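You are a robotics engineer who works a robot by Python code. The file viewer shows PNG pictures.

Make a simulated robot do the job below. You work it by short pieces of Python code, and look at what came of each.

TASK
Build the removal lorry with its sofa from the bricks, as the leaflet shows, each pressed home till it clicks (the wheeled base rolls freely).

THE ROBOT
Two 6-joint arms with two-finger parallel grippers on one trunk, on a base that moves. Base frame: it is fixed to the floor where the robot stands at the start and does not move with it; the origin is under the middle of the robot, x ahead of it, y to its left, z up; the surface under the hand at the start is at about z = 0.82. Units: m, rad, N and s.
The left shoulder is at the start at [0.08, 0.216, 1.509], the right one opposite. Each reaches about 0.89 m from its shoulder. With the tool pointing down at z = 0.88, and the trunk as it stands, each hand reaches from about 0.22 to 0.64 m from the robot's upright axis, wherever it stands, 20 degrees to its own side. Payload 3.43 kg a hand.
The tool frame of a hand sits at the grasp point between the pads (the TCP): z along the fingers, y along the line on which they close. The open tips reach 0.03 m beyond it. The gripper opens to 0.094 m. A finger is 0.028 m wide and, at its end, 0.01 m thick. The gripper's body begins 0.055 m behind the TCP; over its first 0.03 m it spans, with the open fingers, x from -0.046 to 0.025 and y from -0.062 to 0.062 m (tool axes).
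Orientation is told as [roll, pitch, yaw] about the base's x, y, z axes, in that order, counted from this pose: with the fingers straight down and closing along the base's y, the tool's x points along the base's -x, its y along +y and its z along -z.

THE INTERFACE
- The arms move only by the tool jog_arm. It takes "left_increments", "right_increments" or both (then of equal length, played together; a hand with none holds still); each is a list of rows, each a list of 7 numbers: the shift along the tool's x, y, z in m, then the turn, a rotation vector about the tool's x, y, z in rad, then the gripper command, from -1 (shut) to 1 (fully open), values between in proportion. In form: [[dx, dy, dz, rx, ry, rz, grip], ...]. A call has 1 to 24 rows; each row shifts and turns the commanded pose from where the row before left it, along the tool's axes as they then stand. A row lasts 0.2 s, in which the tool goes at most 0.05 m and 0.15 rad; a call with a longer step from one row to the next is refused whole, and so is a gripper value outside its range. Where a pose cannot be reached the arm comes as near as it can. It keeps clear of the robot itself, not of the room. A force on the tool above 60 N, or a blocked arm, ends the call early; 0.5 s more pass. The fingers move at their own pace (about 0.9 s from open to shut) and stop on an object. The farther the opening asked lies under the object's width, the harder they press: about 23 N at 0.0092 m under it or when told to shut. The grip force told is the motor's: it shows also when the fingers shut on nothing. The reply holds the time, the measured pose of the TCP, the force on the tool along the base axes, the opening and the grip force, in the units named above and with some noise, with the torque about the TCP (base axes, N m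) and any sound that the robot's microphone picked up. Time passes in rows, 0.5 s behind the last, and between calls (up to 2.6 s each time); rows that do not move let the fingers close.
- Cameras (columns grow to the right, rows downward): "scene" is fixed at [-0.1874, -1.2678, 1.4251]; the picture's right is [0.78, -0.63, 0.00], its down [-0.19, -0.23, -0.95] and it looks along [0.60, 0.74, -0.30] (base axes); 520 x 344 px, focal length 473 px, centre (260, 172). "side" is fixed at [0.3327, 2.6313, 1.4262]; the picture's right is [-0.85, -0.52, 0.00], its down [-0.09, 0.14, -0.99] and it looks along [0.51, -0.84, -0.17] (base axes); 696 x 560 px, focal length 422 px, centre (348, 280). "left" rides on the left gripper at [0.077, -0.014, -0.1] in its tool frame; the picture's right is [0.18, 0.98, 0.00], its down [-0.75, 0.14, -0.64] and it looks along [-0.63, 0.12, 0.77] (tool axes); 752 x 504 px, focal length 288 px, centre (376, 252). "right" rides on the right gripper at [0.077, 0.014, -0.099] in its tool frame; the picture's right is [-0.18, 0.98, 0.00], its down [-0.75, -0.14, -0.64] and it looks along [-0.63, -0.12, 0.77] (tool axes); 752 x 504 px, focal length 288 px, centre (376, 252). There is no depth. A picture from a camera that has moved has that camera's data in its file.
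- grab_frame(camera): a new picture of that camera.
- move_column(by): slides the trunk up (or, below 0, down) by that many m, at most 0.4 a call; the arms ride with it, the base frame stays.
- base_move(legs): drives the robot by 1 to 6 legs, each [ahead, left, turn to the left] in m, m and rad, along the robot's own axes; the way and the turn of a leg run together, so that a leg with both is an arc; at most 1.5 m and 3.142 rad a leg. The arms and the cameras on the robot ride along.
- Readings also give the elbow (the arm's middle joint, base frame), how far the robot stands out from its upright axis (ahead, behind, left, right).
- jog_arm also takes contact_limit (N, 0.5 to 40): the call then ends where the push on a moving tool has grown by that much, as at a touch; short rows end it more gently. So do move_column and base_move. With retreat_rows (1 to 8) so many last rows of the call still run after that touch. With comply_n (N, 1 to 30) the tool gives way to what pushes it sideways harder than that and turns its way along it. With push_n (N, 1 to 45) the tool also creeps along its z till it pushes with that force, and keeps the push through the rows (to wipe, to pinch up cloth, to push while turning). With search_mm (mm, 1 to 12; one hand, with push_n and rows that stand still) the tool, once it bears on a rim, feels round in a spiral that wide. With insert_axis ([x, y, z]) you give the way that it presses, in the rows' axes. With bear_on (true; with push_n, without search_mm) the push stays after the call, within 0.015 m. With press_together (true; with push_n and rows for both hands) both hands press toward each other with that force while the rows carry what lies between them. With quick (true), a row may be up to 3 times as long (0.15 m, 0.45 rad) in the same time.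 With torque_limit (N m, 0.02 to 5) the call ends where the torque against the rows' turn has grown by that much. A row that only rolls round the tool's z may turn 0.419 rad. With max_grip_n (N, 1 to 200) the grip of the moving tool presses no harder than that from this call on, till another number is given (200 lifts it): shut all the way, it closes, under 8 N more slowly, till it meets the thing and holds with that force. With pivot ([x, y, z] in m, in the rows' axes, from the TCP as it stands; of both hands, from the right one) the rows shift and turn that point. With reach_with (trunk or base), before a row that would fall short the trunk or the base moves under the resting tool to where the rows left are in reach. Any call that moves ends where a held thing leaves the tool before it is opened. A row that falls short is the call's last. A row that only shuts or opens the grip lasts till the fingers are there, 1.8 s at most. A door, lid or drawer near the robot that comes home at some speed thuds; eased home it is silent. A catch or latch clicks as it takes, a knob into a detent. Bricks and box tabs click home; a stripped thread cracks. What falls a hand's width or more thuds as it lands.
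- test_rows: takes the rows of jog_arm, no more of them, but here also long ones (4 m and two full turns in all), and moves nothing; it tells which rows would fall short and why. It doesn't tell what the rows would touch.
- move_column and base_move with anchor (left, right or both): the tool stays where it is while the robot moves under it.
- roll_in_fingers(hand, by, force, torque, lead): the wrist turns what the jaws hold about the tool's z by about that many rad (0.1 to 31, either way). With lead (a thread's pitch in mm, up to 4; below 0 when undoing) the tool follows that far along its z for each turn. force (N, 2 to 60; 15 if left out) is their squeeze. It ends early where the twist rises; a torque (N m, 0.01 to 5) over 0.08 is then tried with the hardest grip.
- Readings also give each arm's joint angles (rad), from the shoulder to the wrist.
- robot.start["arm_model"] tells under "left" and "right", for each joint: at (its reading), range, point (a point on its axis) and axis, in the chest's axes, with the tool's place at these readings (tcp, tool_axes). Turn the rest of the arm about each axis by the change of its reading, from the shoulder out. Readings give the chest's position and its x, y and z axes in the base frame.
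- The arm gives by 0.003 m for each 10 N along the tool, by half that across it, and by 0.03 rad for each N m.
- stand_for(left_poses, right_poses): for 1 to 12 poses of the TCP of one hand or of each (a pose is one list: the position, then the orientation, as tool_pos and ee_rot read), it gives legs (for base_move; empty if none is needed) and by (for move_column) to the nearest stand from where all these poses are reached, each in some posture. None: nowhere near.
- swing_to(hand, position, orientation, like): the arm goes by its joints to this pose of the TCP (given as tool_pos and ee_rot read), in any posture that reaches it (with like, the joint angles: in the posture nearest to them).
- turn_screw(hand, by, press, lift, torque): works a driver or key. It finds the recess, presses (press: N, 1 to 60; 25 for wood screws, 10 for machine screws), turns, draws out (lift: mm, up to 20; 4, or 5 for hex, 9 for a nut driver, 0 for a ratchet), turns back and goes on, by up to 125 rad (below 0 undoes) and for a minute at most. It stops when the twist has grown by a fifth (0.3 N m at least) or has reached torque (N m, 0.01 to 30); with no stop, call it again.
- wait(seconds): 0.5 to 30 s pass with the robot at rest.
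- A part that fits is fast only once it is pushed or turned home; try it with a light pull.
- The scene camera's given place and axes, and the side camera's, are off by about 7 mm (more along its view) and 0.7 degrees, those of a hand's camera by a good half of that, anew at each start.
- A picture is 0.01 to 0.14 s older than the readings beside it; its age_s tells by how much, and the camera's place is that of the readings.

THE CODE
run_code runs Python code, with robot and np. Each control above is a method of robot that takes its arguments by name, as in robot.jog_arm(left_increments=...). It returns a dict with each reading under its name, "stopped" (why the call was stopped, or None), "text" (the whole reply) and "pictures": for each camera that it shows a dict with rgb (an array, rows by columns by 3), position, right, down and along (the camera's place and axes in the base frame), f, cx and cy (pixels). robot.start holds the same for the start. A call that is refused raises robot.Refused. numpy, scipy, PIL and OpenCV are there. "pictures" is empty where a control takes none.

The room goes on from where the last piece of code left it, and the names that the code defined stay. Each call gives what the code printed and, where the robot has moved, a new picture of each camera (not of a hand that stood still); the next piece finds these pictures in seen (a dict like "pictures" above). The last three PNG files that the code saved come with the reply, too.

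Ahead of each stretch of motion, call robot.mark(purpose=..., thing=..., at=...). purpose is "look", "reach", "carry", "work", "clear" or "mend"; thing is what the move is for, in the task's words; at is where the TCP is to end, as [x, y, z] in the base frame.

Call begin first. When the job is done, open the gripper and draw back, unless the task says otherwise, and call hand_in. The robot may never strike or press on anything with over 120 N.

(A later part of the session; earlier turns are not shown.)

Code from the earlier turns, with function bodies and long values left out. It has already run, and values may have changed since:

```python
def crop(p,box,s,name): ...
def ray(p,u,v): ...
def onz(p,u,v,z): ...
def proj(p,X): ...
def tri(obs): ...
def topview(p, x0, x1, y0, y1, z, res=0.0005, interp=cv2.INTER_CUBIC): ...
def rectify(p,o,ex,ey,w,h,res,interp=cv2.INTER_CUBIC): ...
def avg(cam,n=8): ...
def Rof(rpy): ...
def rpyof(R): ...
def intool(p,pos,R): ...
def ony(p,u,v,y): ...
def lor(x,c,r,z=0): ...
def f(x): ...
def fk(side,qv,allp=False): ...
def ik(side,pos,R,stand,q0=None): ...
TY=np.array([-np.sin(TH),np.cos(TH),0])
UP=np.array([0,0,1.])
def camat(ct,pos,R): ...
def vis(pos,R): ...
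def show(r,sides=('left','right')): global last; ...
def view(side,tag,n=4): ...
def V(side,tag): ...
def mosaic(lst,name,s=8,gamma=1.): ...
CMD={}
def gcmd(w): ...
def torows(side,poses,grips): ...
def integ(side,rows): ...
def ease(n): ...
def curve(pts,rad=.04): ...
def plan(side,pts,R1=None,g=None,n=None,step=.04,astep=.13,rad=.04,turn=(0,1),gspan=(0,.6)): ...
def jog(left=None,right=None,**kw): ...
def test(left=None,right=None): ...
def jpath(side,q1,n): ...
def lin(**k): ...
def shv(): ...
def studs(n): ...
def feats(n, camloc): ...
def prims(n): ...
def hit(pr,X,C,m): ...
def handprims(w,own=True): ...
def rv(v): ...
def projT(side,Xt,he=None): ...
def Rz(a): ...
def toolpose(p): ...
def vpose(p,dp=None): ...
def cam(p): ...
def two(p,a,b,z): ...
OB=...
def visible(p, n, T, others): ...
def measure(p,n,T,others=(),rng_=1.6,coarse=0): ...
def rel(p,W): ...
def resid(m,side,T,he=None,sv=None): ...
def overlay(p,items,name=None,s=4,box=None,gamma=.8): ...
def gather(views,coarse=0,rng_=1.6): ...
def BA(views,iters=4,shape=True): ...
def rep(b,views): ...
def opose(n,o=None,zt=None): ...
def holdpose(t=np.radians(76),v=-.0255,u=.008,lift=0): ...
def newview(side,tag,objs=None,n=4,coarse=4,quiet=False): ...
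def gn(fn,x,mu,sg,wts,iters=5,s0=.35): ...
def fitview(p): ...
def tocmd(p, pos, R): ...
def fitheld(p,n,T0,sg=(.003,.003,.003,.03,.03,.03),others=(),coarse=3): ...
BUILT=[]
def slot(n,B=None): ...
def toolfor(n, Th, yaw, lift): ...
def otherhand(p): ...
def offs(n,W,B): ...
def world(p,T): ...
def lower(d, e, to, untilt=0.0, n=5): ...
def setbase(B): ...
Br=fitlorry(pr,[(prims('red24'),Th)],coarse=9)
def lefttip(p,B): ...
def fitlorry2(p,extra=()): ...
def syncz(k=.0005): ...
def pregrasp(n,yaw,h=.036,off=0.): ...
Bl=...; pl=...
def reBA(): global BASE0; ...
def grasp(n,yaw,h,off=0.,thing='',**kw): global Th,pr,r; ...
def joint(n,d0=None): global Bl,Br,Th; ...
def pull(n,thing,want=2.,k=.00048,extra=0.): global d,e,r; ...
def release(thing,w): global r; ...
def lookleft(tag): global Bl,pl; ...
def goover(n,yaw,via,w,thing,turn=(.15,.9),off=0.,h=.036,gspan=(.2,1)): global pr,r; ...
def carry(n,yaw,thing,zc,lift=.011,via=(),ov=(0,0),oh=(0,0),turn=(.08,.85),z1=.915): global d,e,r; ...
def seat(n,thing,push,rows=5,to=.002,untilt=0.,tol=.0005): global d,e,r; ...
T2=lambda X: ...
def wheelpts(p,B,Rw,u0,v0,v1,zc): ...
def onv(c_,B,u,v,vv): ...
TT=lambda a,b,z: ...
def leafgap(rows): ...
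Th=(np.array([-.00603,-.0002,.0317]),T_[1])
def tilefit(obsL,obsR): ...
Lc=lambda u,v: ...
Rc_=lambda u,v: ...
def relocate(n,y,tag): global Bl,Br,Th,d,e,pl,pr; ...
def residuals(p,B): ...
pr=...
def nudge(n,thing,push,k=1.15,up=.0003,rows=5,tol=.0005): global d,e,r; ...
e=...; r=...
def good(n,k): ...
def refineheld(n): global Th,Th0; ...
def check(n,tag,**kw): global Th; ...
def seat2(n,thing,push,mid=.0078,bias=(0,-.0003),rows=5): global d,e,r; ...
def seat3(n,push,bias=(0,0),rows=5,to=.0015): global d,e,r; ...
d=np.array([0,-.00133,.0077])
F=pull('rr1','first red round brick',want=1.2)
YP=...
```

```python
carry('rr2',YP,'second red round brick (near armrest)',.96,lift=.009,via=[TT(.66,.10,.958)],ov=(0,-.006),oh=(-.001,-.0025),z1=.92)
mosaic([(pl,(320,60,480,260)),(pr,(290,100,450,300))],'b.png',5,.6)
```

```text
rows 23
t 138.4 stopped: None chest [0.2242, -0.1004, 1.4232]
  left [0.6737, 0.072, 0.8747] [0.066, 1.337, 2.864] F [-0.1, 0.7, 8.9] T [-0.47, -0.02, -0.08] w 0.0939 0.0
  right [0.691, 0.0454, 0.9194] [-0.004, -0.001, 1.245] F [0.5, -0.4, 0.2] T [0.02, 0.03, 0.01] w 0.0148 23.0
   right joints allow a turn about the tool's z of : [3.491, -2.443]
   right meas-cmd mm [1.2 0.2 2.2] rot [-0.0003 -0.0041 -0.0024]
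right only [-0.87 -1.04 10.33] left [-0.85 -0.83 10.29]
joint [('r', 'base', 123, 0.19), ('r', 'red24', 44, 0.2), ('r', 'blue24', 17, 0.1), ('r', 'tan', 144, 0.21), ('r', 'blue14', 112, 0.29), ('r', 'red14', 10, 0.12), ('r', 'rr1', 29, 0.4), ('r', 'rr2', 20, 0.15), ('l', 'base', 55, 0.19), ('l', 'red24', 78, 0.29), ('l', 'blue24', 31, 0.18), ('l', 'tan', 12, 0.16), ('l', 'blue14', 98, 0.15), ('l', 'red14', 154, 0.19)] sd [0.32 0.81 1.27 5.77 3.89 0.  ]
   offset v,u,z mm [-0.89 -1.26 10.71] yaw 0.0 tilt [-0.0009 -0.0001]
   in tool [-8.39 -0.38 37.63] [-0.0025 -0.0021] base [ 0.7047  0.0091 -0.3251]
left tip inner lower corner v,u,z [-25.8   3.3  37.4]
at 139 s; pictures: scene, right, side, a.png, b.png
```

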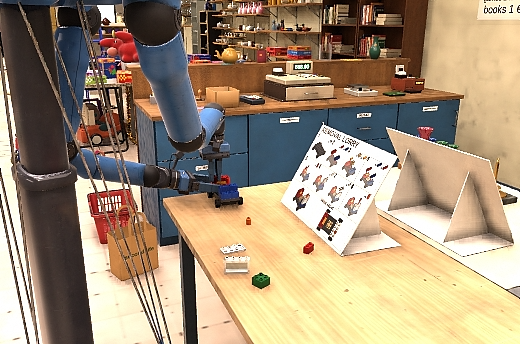

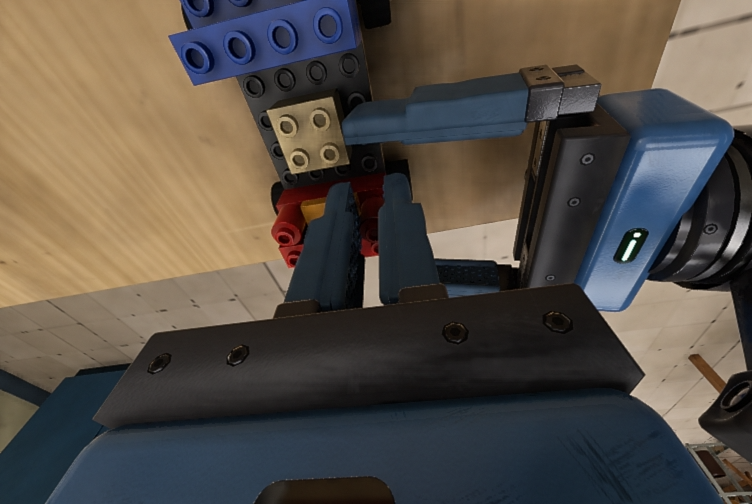

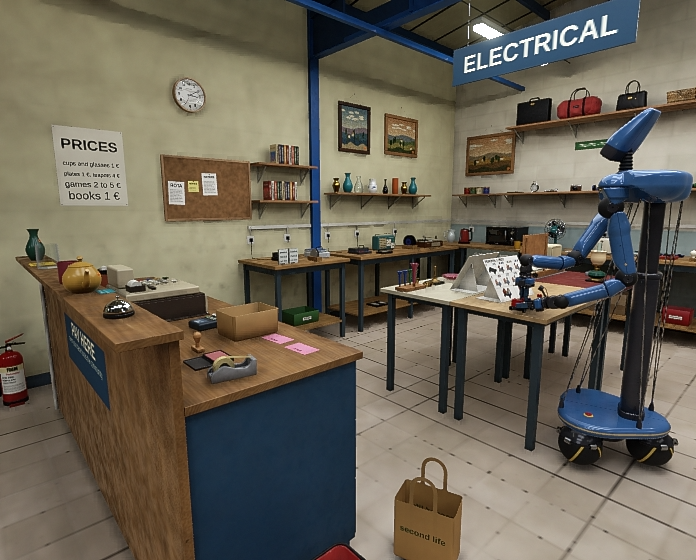

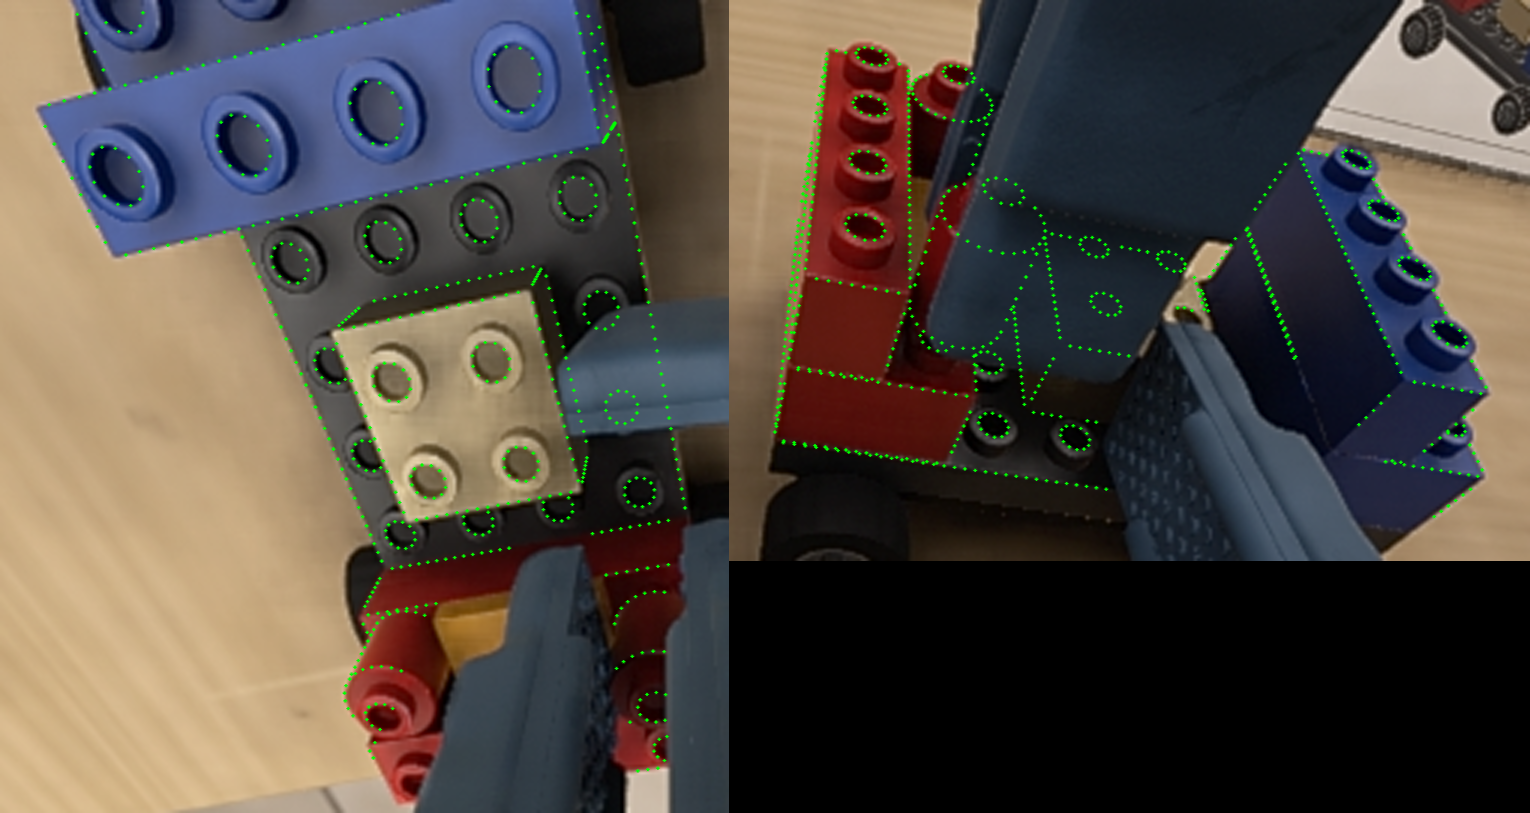

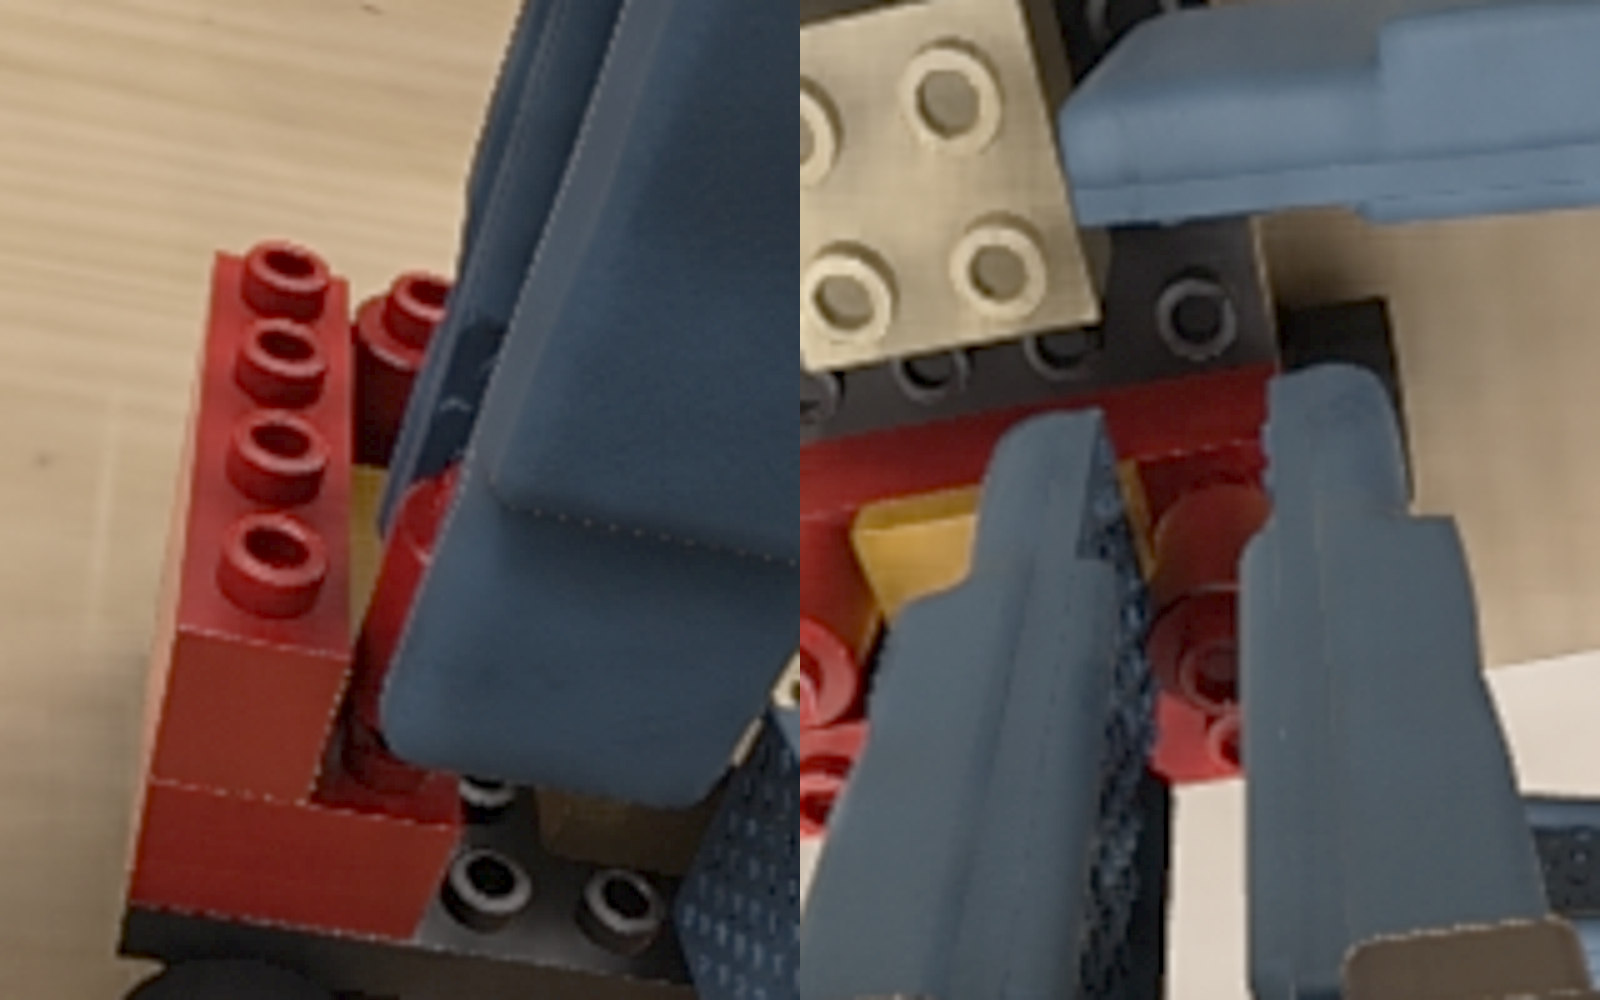

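```python
d=np.array([-.00087,-.0009,.0103])
seat3('rr2',12,bias=(-.0002,-.0003))
mosaic([(pl,(320,60,480,260)),(pr,(290,100,450,300))],'b.png',5,.6)
```

```text
t 139.7 stopped: None chest [0.2225, -0.1007, 1.4232]
  left [0.6737, 0.0723, 0.8748] [0.056, 1.337, 2.858] F [0.3, 0.6, 7.0] T [-0.43, -0.05, 0.06] w 0.0938 0.1
  right [0.6923, 0.0465, 0.9119] [-0.002, -0.005, 1.245] F [-1.6, -0.8, 6.8] T [0.04, 0.07, 0.02] w 0.0148 22.9
   right joints allow a turn about the tool's z of : [3.491, -2.443]
   right meas-cmd mm [1.7 1.  3.5] rot [ 0.0041 -0.0035 -0.0024]
right only [ 0.47 -0.5   4.13] left None
joint [('r', 'base', 131, 0.19), ('r', 'red24', 42, 0.21), ('r', 'blue24', 14, 0.18), ('r', 'tan', 142, 0.21), ('r', 'blue14', 108, 0.33), ('r', 'red14', 10, 0.11), ('r', 'rr1', 32, 0.39), ('r', 'rr2', 18, 0.2), ('l', 'base', 55, 0.2), ('l', 'red24', 69, 0.21), ('l', 'blue24', 34, 0.2), ('l', 'blue14', 106, 0.1), ('l', 'red14', 129, 0.19)] sd [0.35 0.87 1.32 5.85 3.95 0.  ]
   offset v,u,z mm [ 0.42 -0.72  4.44] yaw 0.0 tilt [ 0.0004 -0.0032]
   in tool [-8.49 -0.39 37.66] [-0.0028 -0.0028] base [ 0.7046  0.0097 -0.326 ]
left tip inner lower corner v,u,z [-25.8   3.2  37.4]
at 140 s; pictures: scene, right, side, a.png, b.png
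```

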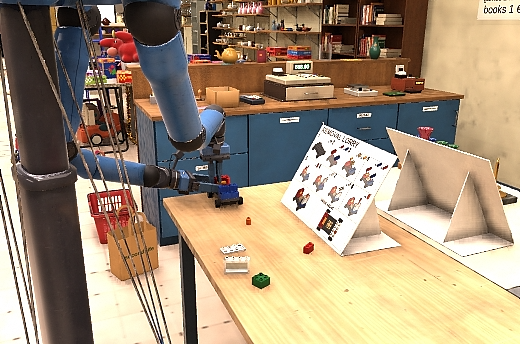

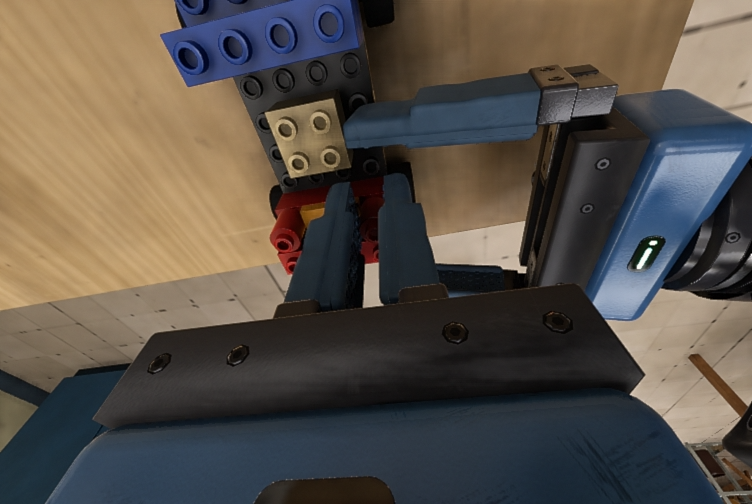

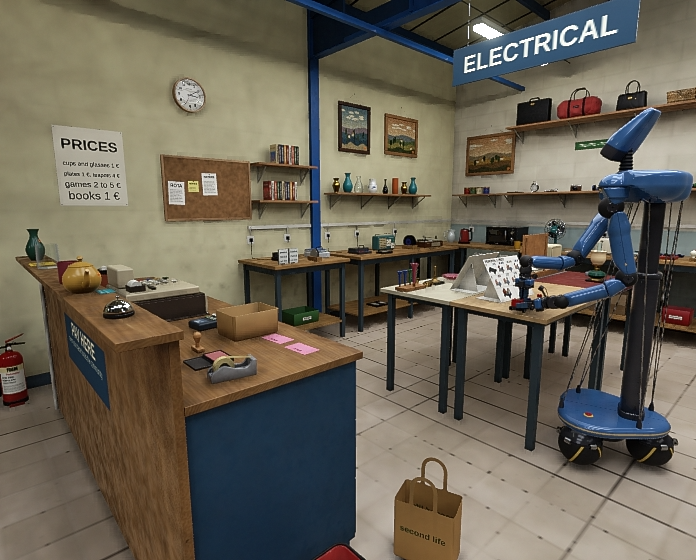

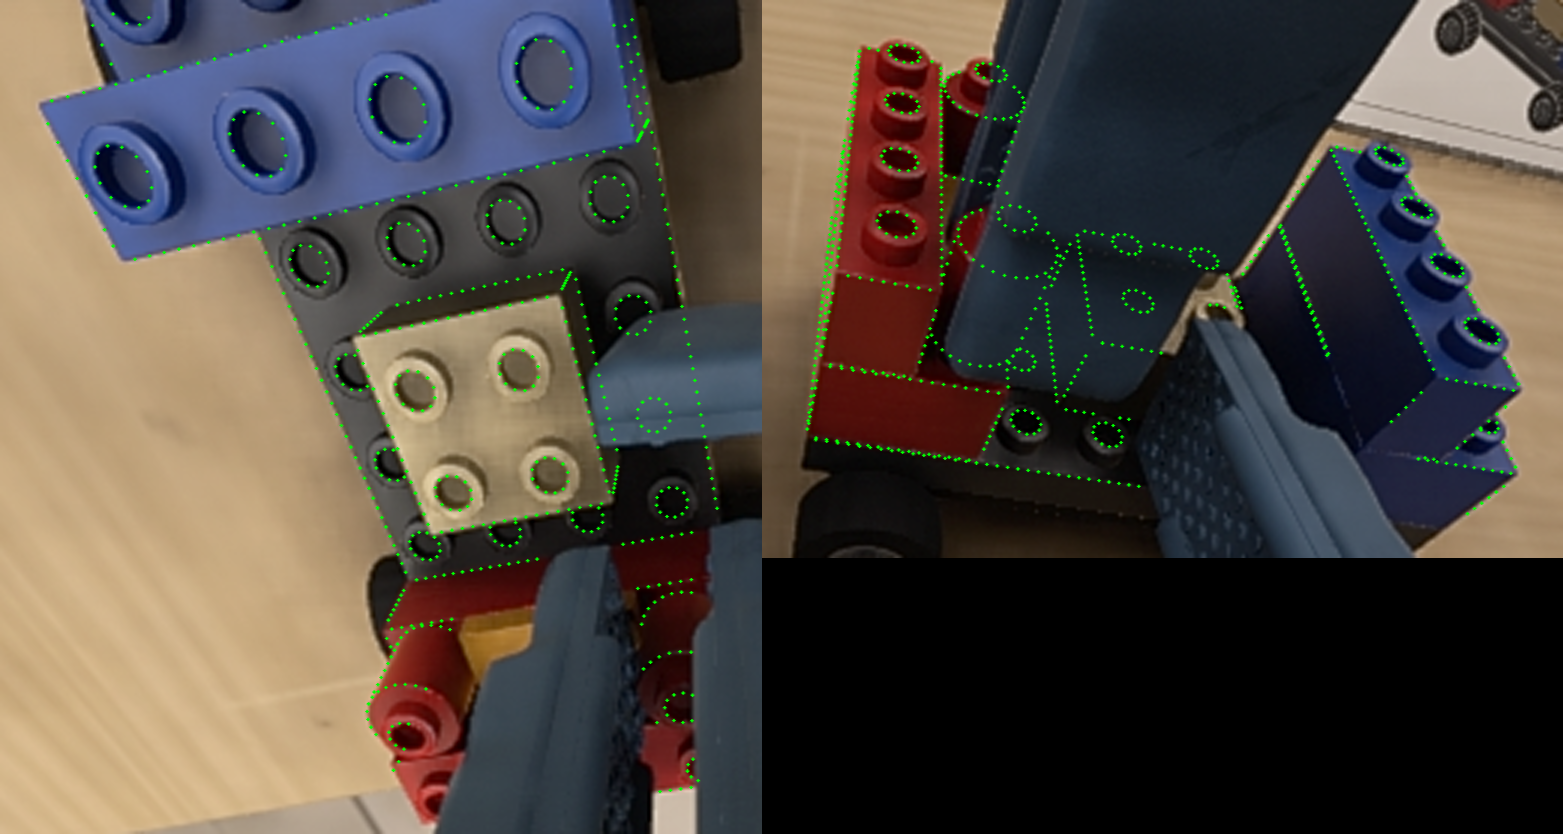

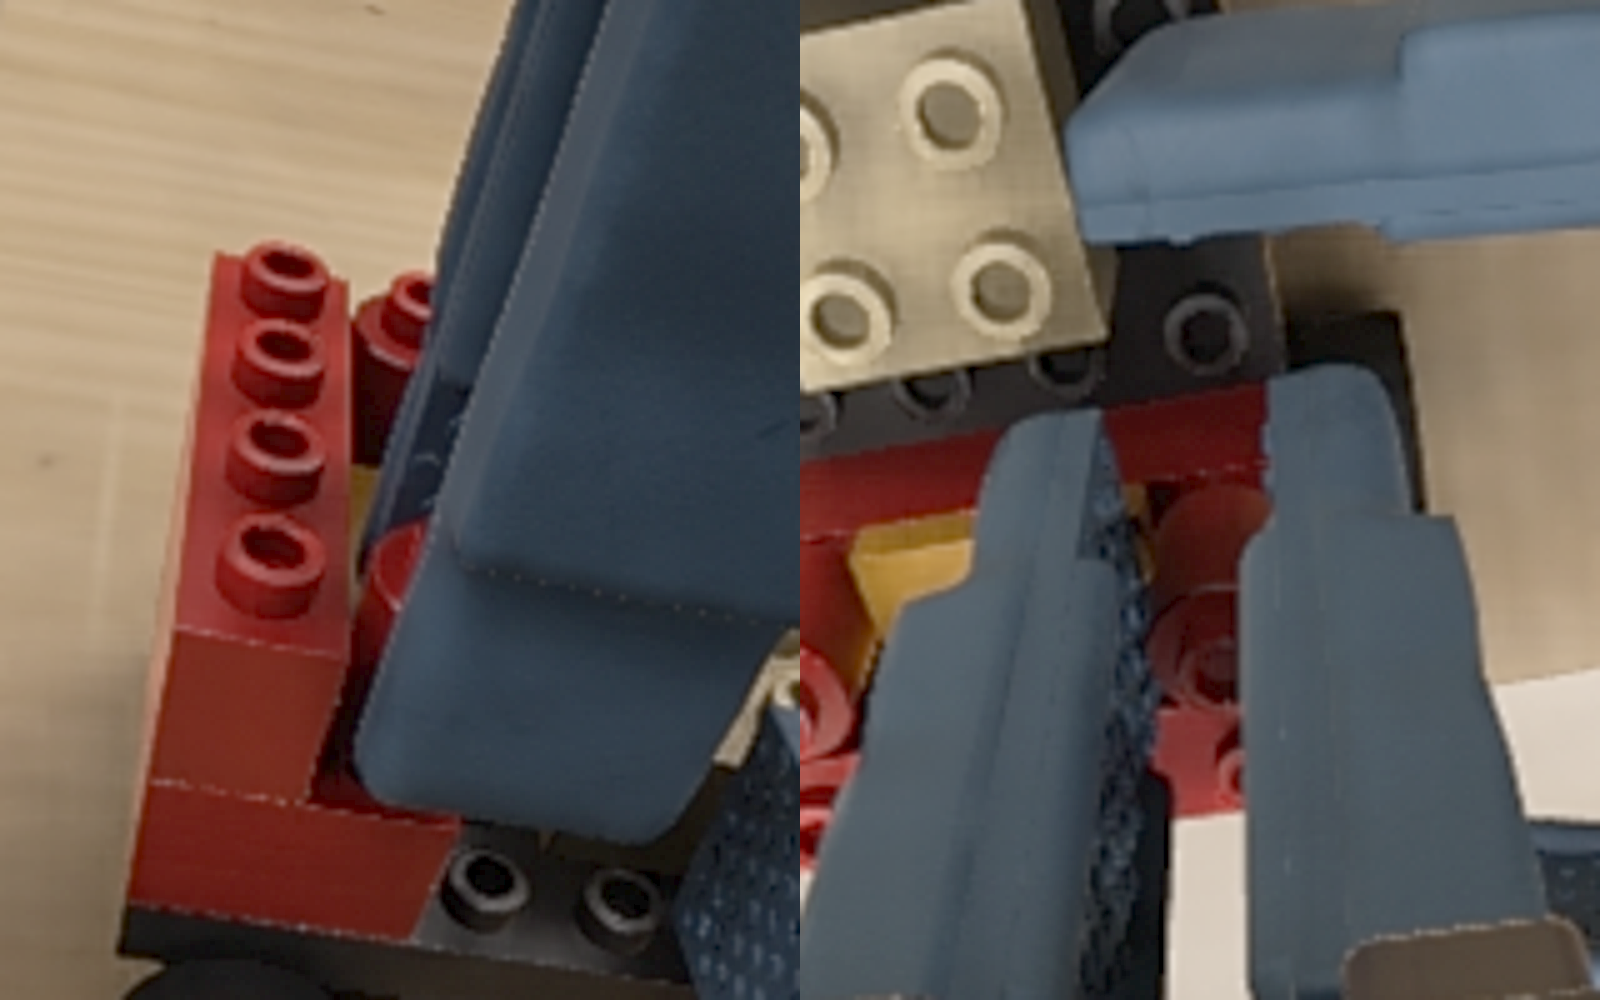

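```python
d,e=check('rr2','again_')
```

```text
right only [ 0.46 -0.5   4.13] left None
joint [('r', 'base', 130, 0.19), ('r', 'red24', 42, 0.2), ('r', 'blue24', 13, 0.19), ('r', 'tan', 140, 0.21), ('r', 'blue14', 107, 0.33), ('r', 'red14', 10, 0.11), ('r', 'rr1', 31, 0.39), ('r', 'rr2', 18, 0.28), ('l', 'base', 55, 0.2), ('l', 'red24', 69, 0.21), ('l', 'blue24', 34, 0.2), ('l', 'blue14', 106, 0.11), ('l', 'red14', 129, 0.19)] sd [0.35 0.86 1.31 5.85 3.94 0.  ]
   offset v,u,z mm [ 0.44 -0.67  4.36] yaw 0.0 tilt [ 0.0003 -0.0034]
   in tool [-8.54 -0.41 37.75] [-0.0026 -0.0027] base [ 0.7046  0.0097 -0.3259]
left tip inner lower corner v,u,z [-25.8   3.2  37.4]
at 140 s; pictures: a.png
```

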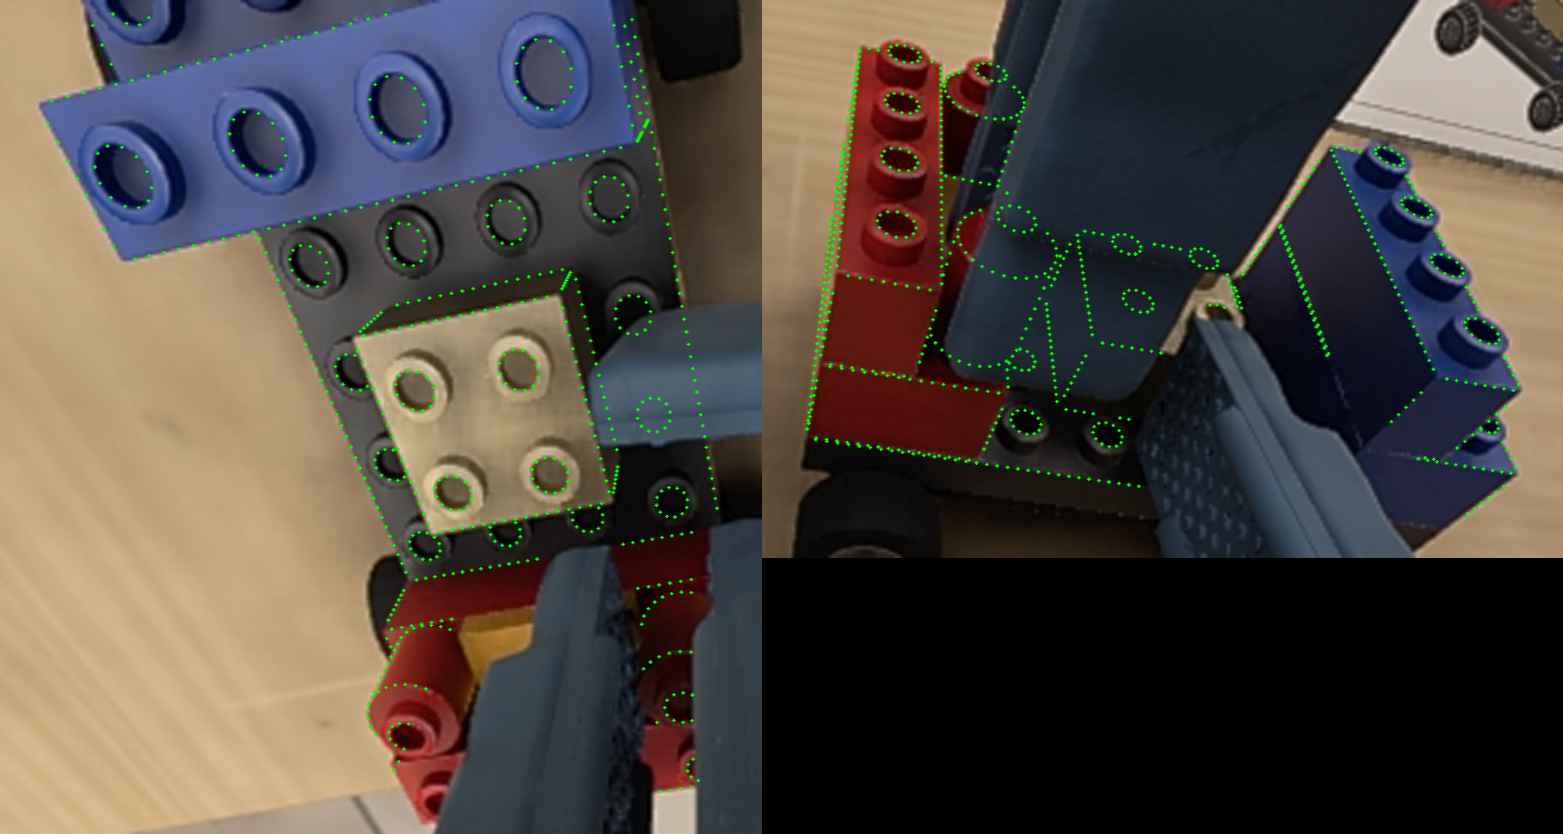

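```python
c,cR,_=CMD['right']
p1=c+UP*.0035; p2=c+UP*.005+Br[1]@[-.00045,.00045,0]
robot.mark(purpose='mend',thing='near red round brick: lift off the stud rim and centre it',at=list(map(float,p2)))
r=jog(None,plan('right',[p1,p2],cR,n=3,rad=.001))
d,e=check('rr2','lift_')
```

```text
t 140.7 stopped: None chest [0.2238, -0.0999, 1.4233]
  left [0.6737, 0.0721, 0.8747] [0.064, 1.337, 2.865] F [-0.1, 0.2, 8.7] T [-0.52, -0.04, -0.05] w 0.094 0.0
  right [0.6919, 0.0459, 0.9146] [-0.002, -0.001, 1.246] F [0.3, 0.0, -0.3] T [0.01, -0.03, 0.01] w 0.0148 22.8
   right joints allow a turn about the tool's z of : [3.491, -2.443]
   right meas-cmd mm [ 1.6 -0.2  1.2] rot [ 0.0003 -0.0022 -0.0014]
right only [-0.34 -1.    5.58] left None
joint [('r', 'base', 128, 0.19), ('r', 'red24', 44, 0.21), ('r', 'blue24', 16, 0.2), ('r', 'tan', 144, 0.2), ('r', 'blue14', 118, 0.39), ('r', 'red14', 10, 0.11), ('r', 'rr1', 26, 0.31), ('r', 'rr2', 16, 0.11), ('l', 'base', 55, 0.2), ('l', 'red24', 75, 0.29), ('l', 'blue24', 33, 0.19), ('l', 'blue14', 102, 0.11), ('l', 'red14', 155, 0.19)] sd [0.35 0.81 1.29 5.87 3.94 0.  ]
   offset v,u,z mm [-0.36 -1.31  6.09] yaw 0.0 tilt [-0.0002  0.0003]
   in tool [-8.3  -0.42 37.45] [-0.0022 -0.0025] base [ 0.7053  0.0088 -0.3242]
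left tip inner lower corner v,u,z [-25.8   3.3  37.4]
at 141 s; pictures: scene, side, a.png
```

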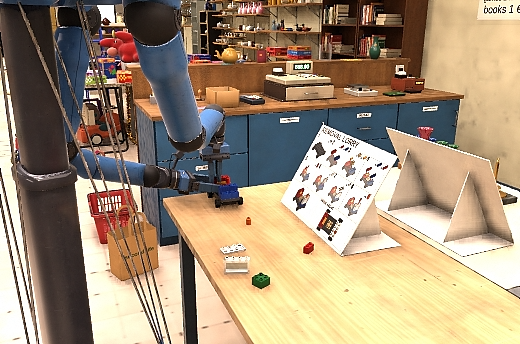

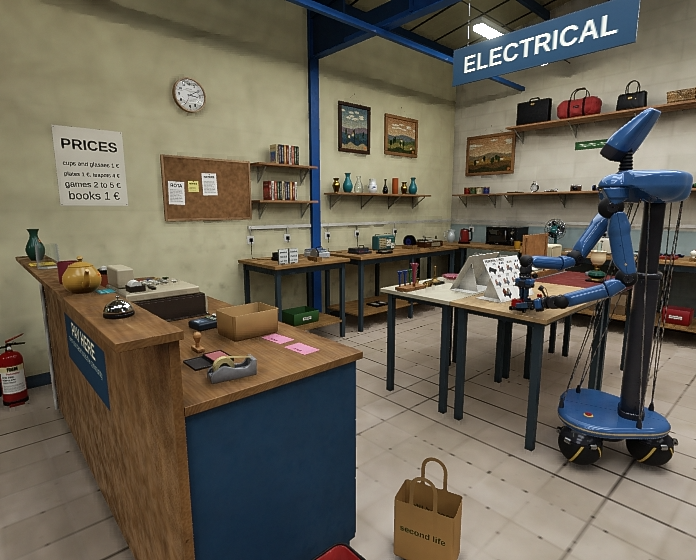

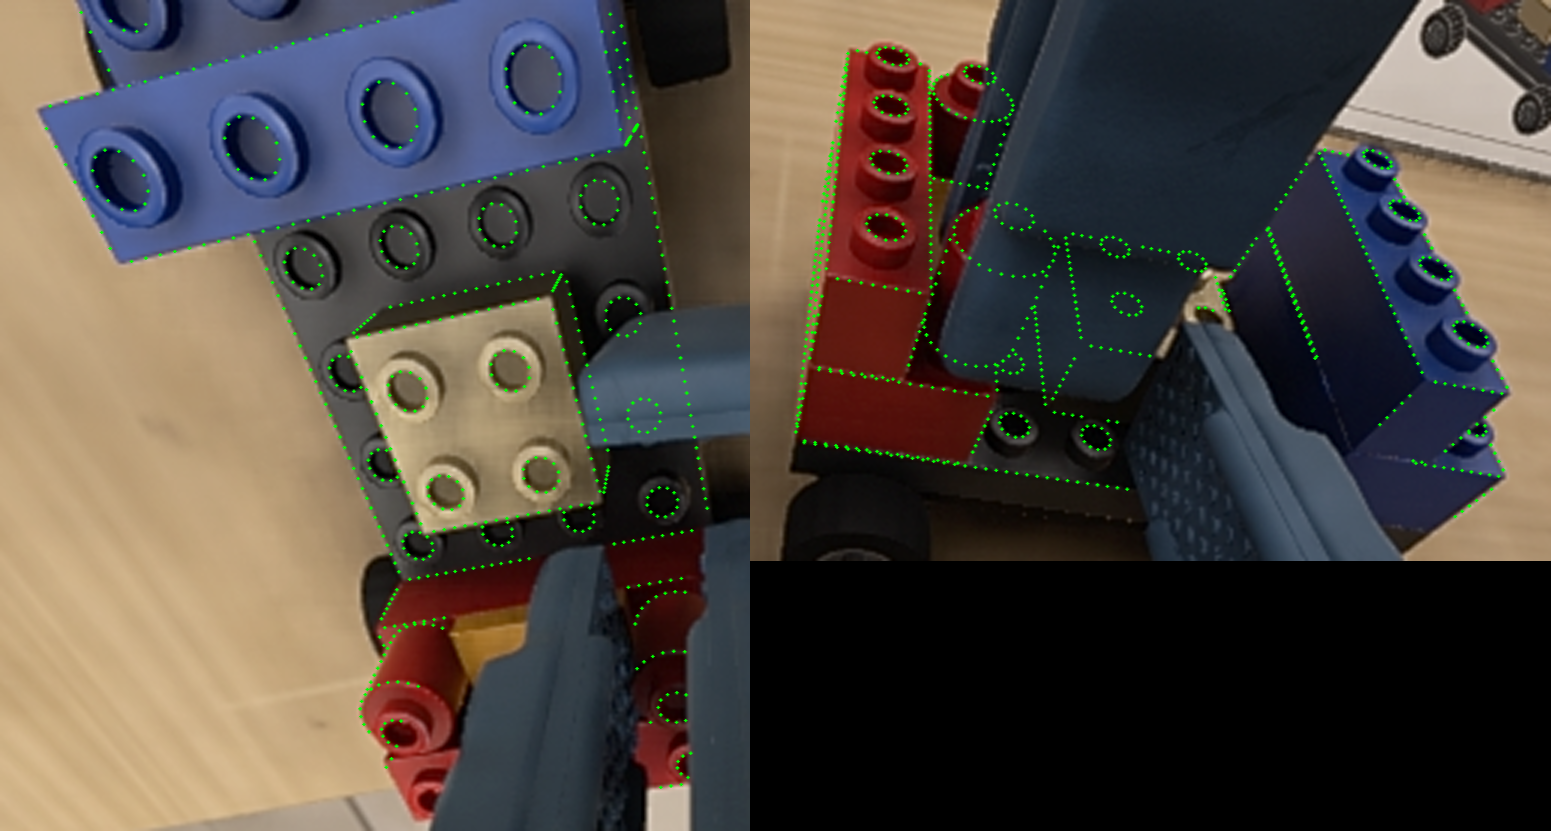

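```python
c,cR,_=CMD['right']
p1=c-UP*.0012+Br[1]@[.0001,.0004,0]; p2=p1-UP*.0028
robot.mark(purpose='work',thing='press the near red round brick home',at=list(map(float,p2-UP*.002)))
r=jog(None,plan('right',[p1,p2],cR,n=4,rad=.001),contact_limit=8)
d,e=check('rr2','touch_')
```

```text
t 141.7 stopped: None chest [0.2237, -0.1001, 1.4234]
  left [0.6738, 0.0729, 0.8746] [0.064, 1.337, 2.866] F [-1.8, 0.4, 8.3] T [-0.51, -0.02, -0.04] w 0.094 0.1
  right [0.6924, 0.0468, 0.9108] [-0.002, -0.001, 1.246] F [0.2, 0.7, 0.8] T [0.0, 0.03, -0.01] w 0.0148 22.5
   right joints allow a turn about the tool's z of : [3.491, -2.443]
   right meas-cmd mm [1.9 0.4 1.4] rot [ 0.0003 -0.0022 -0.0014]
right only [0.11 0.15 3.01] left None
joint [('r', 'base', 125, 0.11), ('r', 'red24', 46, 0.3), ('r', 'blue24', 11, 0.1), ('r', 'tan', 143, 0.21), ('r', 'blue14', 110, 0.4), ('r', 'red14', 11, 0.19), ('r', 'rr1', 30, 0.5), ('r', 'rr2', 17, 0.21), ('l', 'base', 55, 0.2), ('l', 'red24', 69, 0.22), ('l', 'blue24', 34, 0.19), ('l', 'blue14', 106, 0.11), ('l', 'red14', 138, 0.19)] sd [0.35 0.89 1.35 5.87 3.96 0.  ]
   offset v,u,z mm [ 0.12 -0.05  3.27] yaw 0.0 tilt [-0.0005 -0.0011]
   in tool [-8.5  -0.4  37.68] [-0.0027 -0.0025] base [ 0.7047  0.0093 -0.3249]
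left tip inner lower corner v,u,z [-25.7   3.3  37.4]
at 142 s; pictures: scene, right, side, a.png
```

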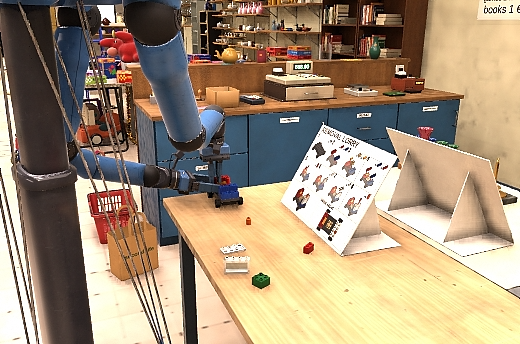

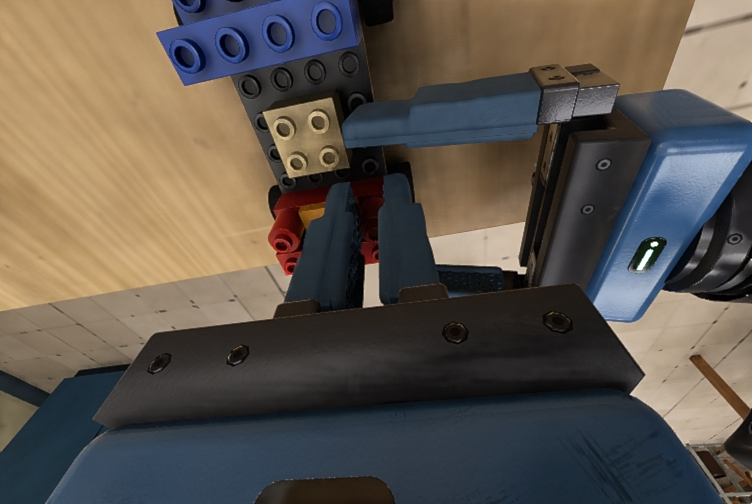

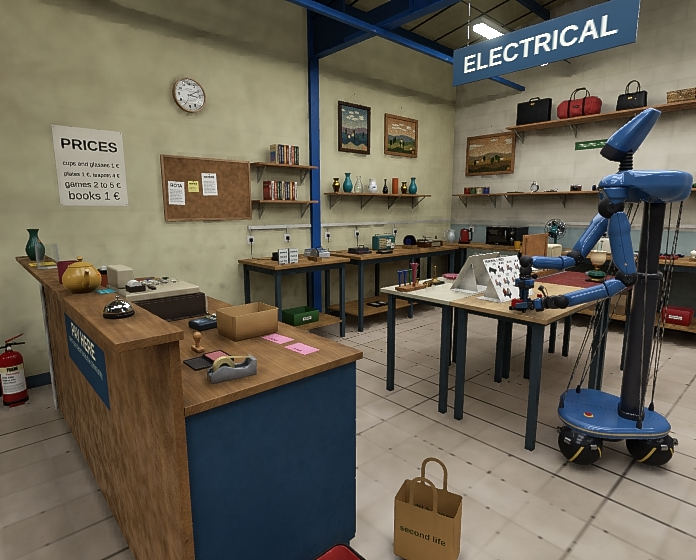

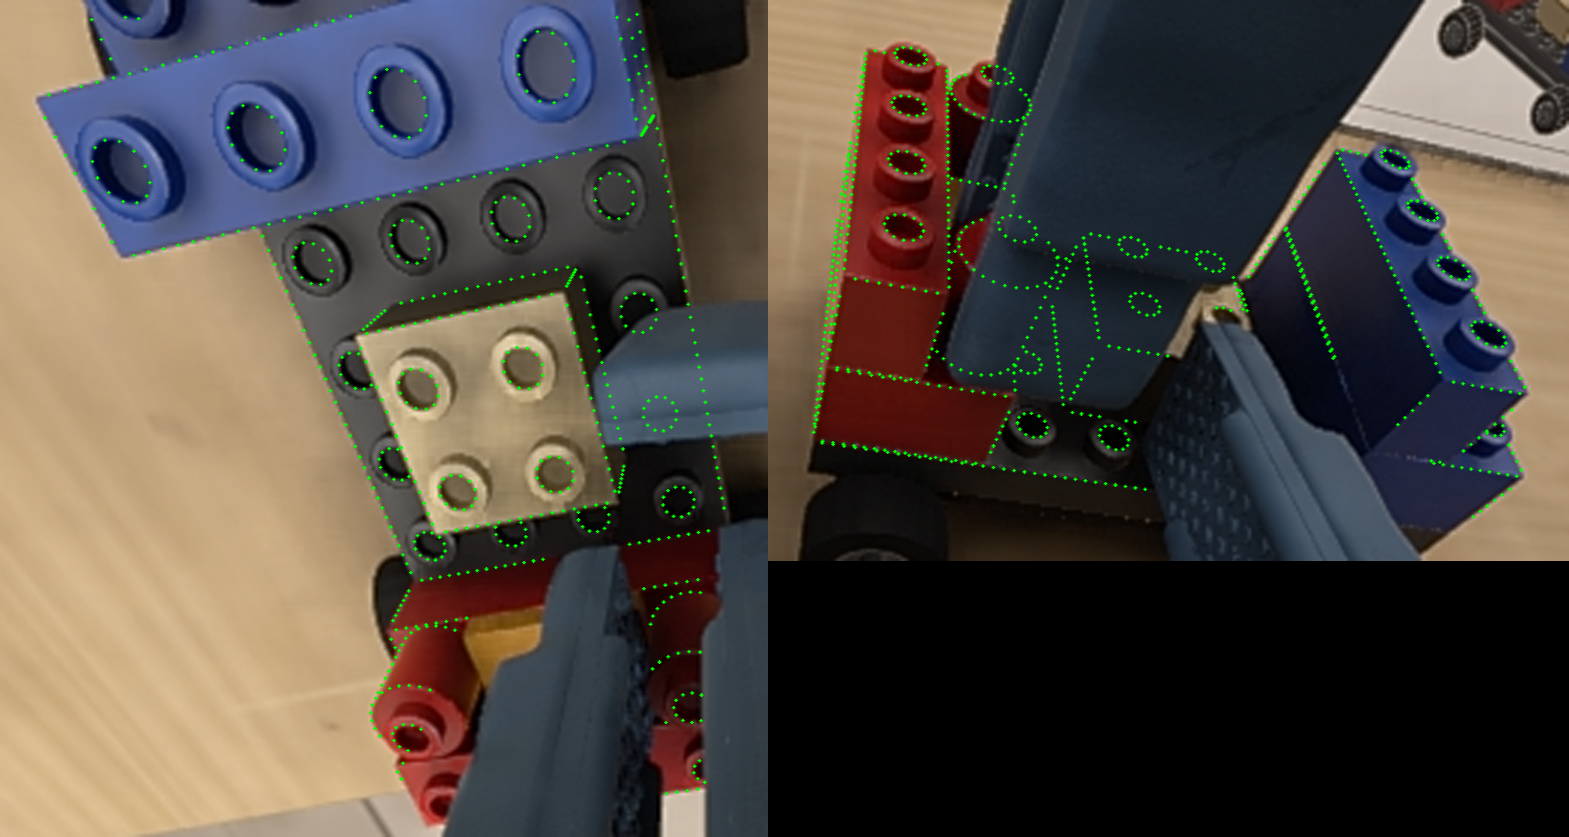

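```python
r=jog(None,[[0,0,0,0,0,0,-1]]*5,push_n=13);d,e=check('rr2','pressed_')
```

```text
t 143.0 stopped: None chest [0.2241, -0.1007, 1.424]
  left [0.6737, 0.0734, 0.8748] [0.048, 1.337, 2.853] F [-0.3, 1.8, 8.0] T [-0.43, -0.07, 0.04] w 0.0938 0.0
  right [0.6915, 0.0471, 0.9076] [-0.004, -0.003, 1.246] F [-0.2, -1.9, 11.9] T [-0.02, 0.0, 0.0] w 0.0148 22.7
   left_mean force : [0.1, 1.09, 7.75]
   right_mean force : [0.08, -0.69, 8.61]
   right joints allow a turn about the tool's z of : [3.491, -2.443]
   heard : click
   right meas-cmd mm [ 1.   0.7 -1.8] rot [ 0.0016 -0.0047 -0.0014]
right only [ 0.15  0.24 -0.16] left None
joint [('r', 'base', 126, 0.19), ('r', 'red24', 42, 0.2), ('r', 'blue24', 14, 0.18), ('r', 'tan', 136, 0.19), ('r', 'blue14', 110, 0.39), ('r', 'red14', 15, 0.11), ('r', 'rr1', 30, 0.42), ('r', 'rr2', 16, 0.2), ('l', 'base', 41, 0.19), ('l', 'red24', 66, 0.19), ('l', 'blue24', 34, 0.19), ('l', 'blue14', 105, 0.11), ('l', 'red14', 126, 0.11)] sd [0.35 0.93 1.37 5.86 3.93 0.  ]
   offset v,u,z mm [ 0.14  0.13 -0.06] yaw 0.0 tilt [-0.0023 -0.0024]
   in tool [-8.64 -0.44 37.85] [-0.0024 -0.003 ] base [ 0.7048  0.0099 -0.3242]
left tip inner lower corner v,u,z [-25.8   3.2  37.4]
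at 143 s; pictures: scene, right, side, a.png
```

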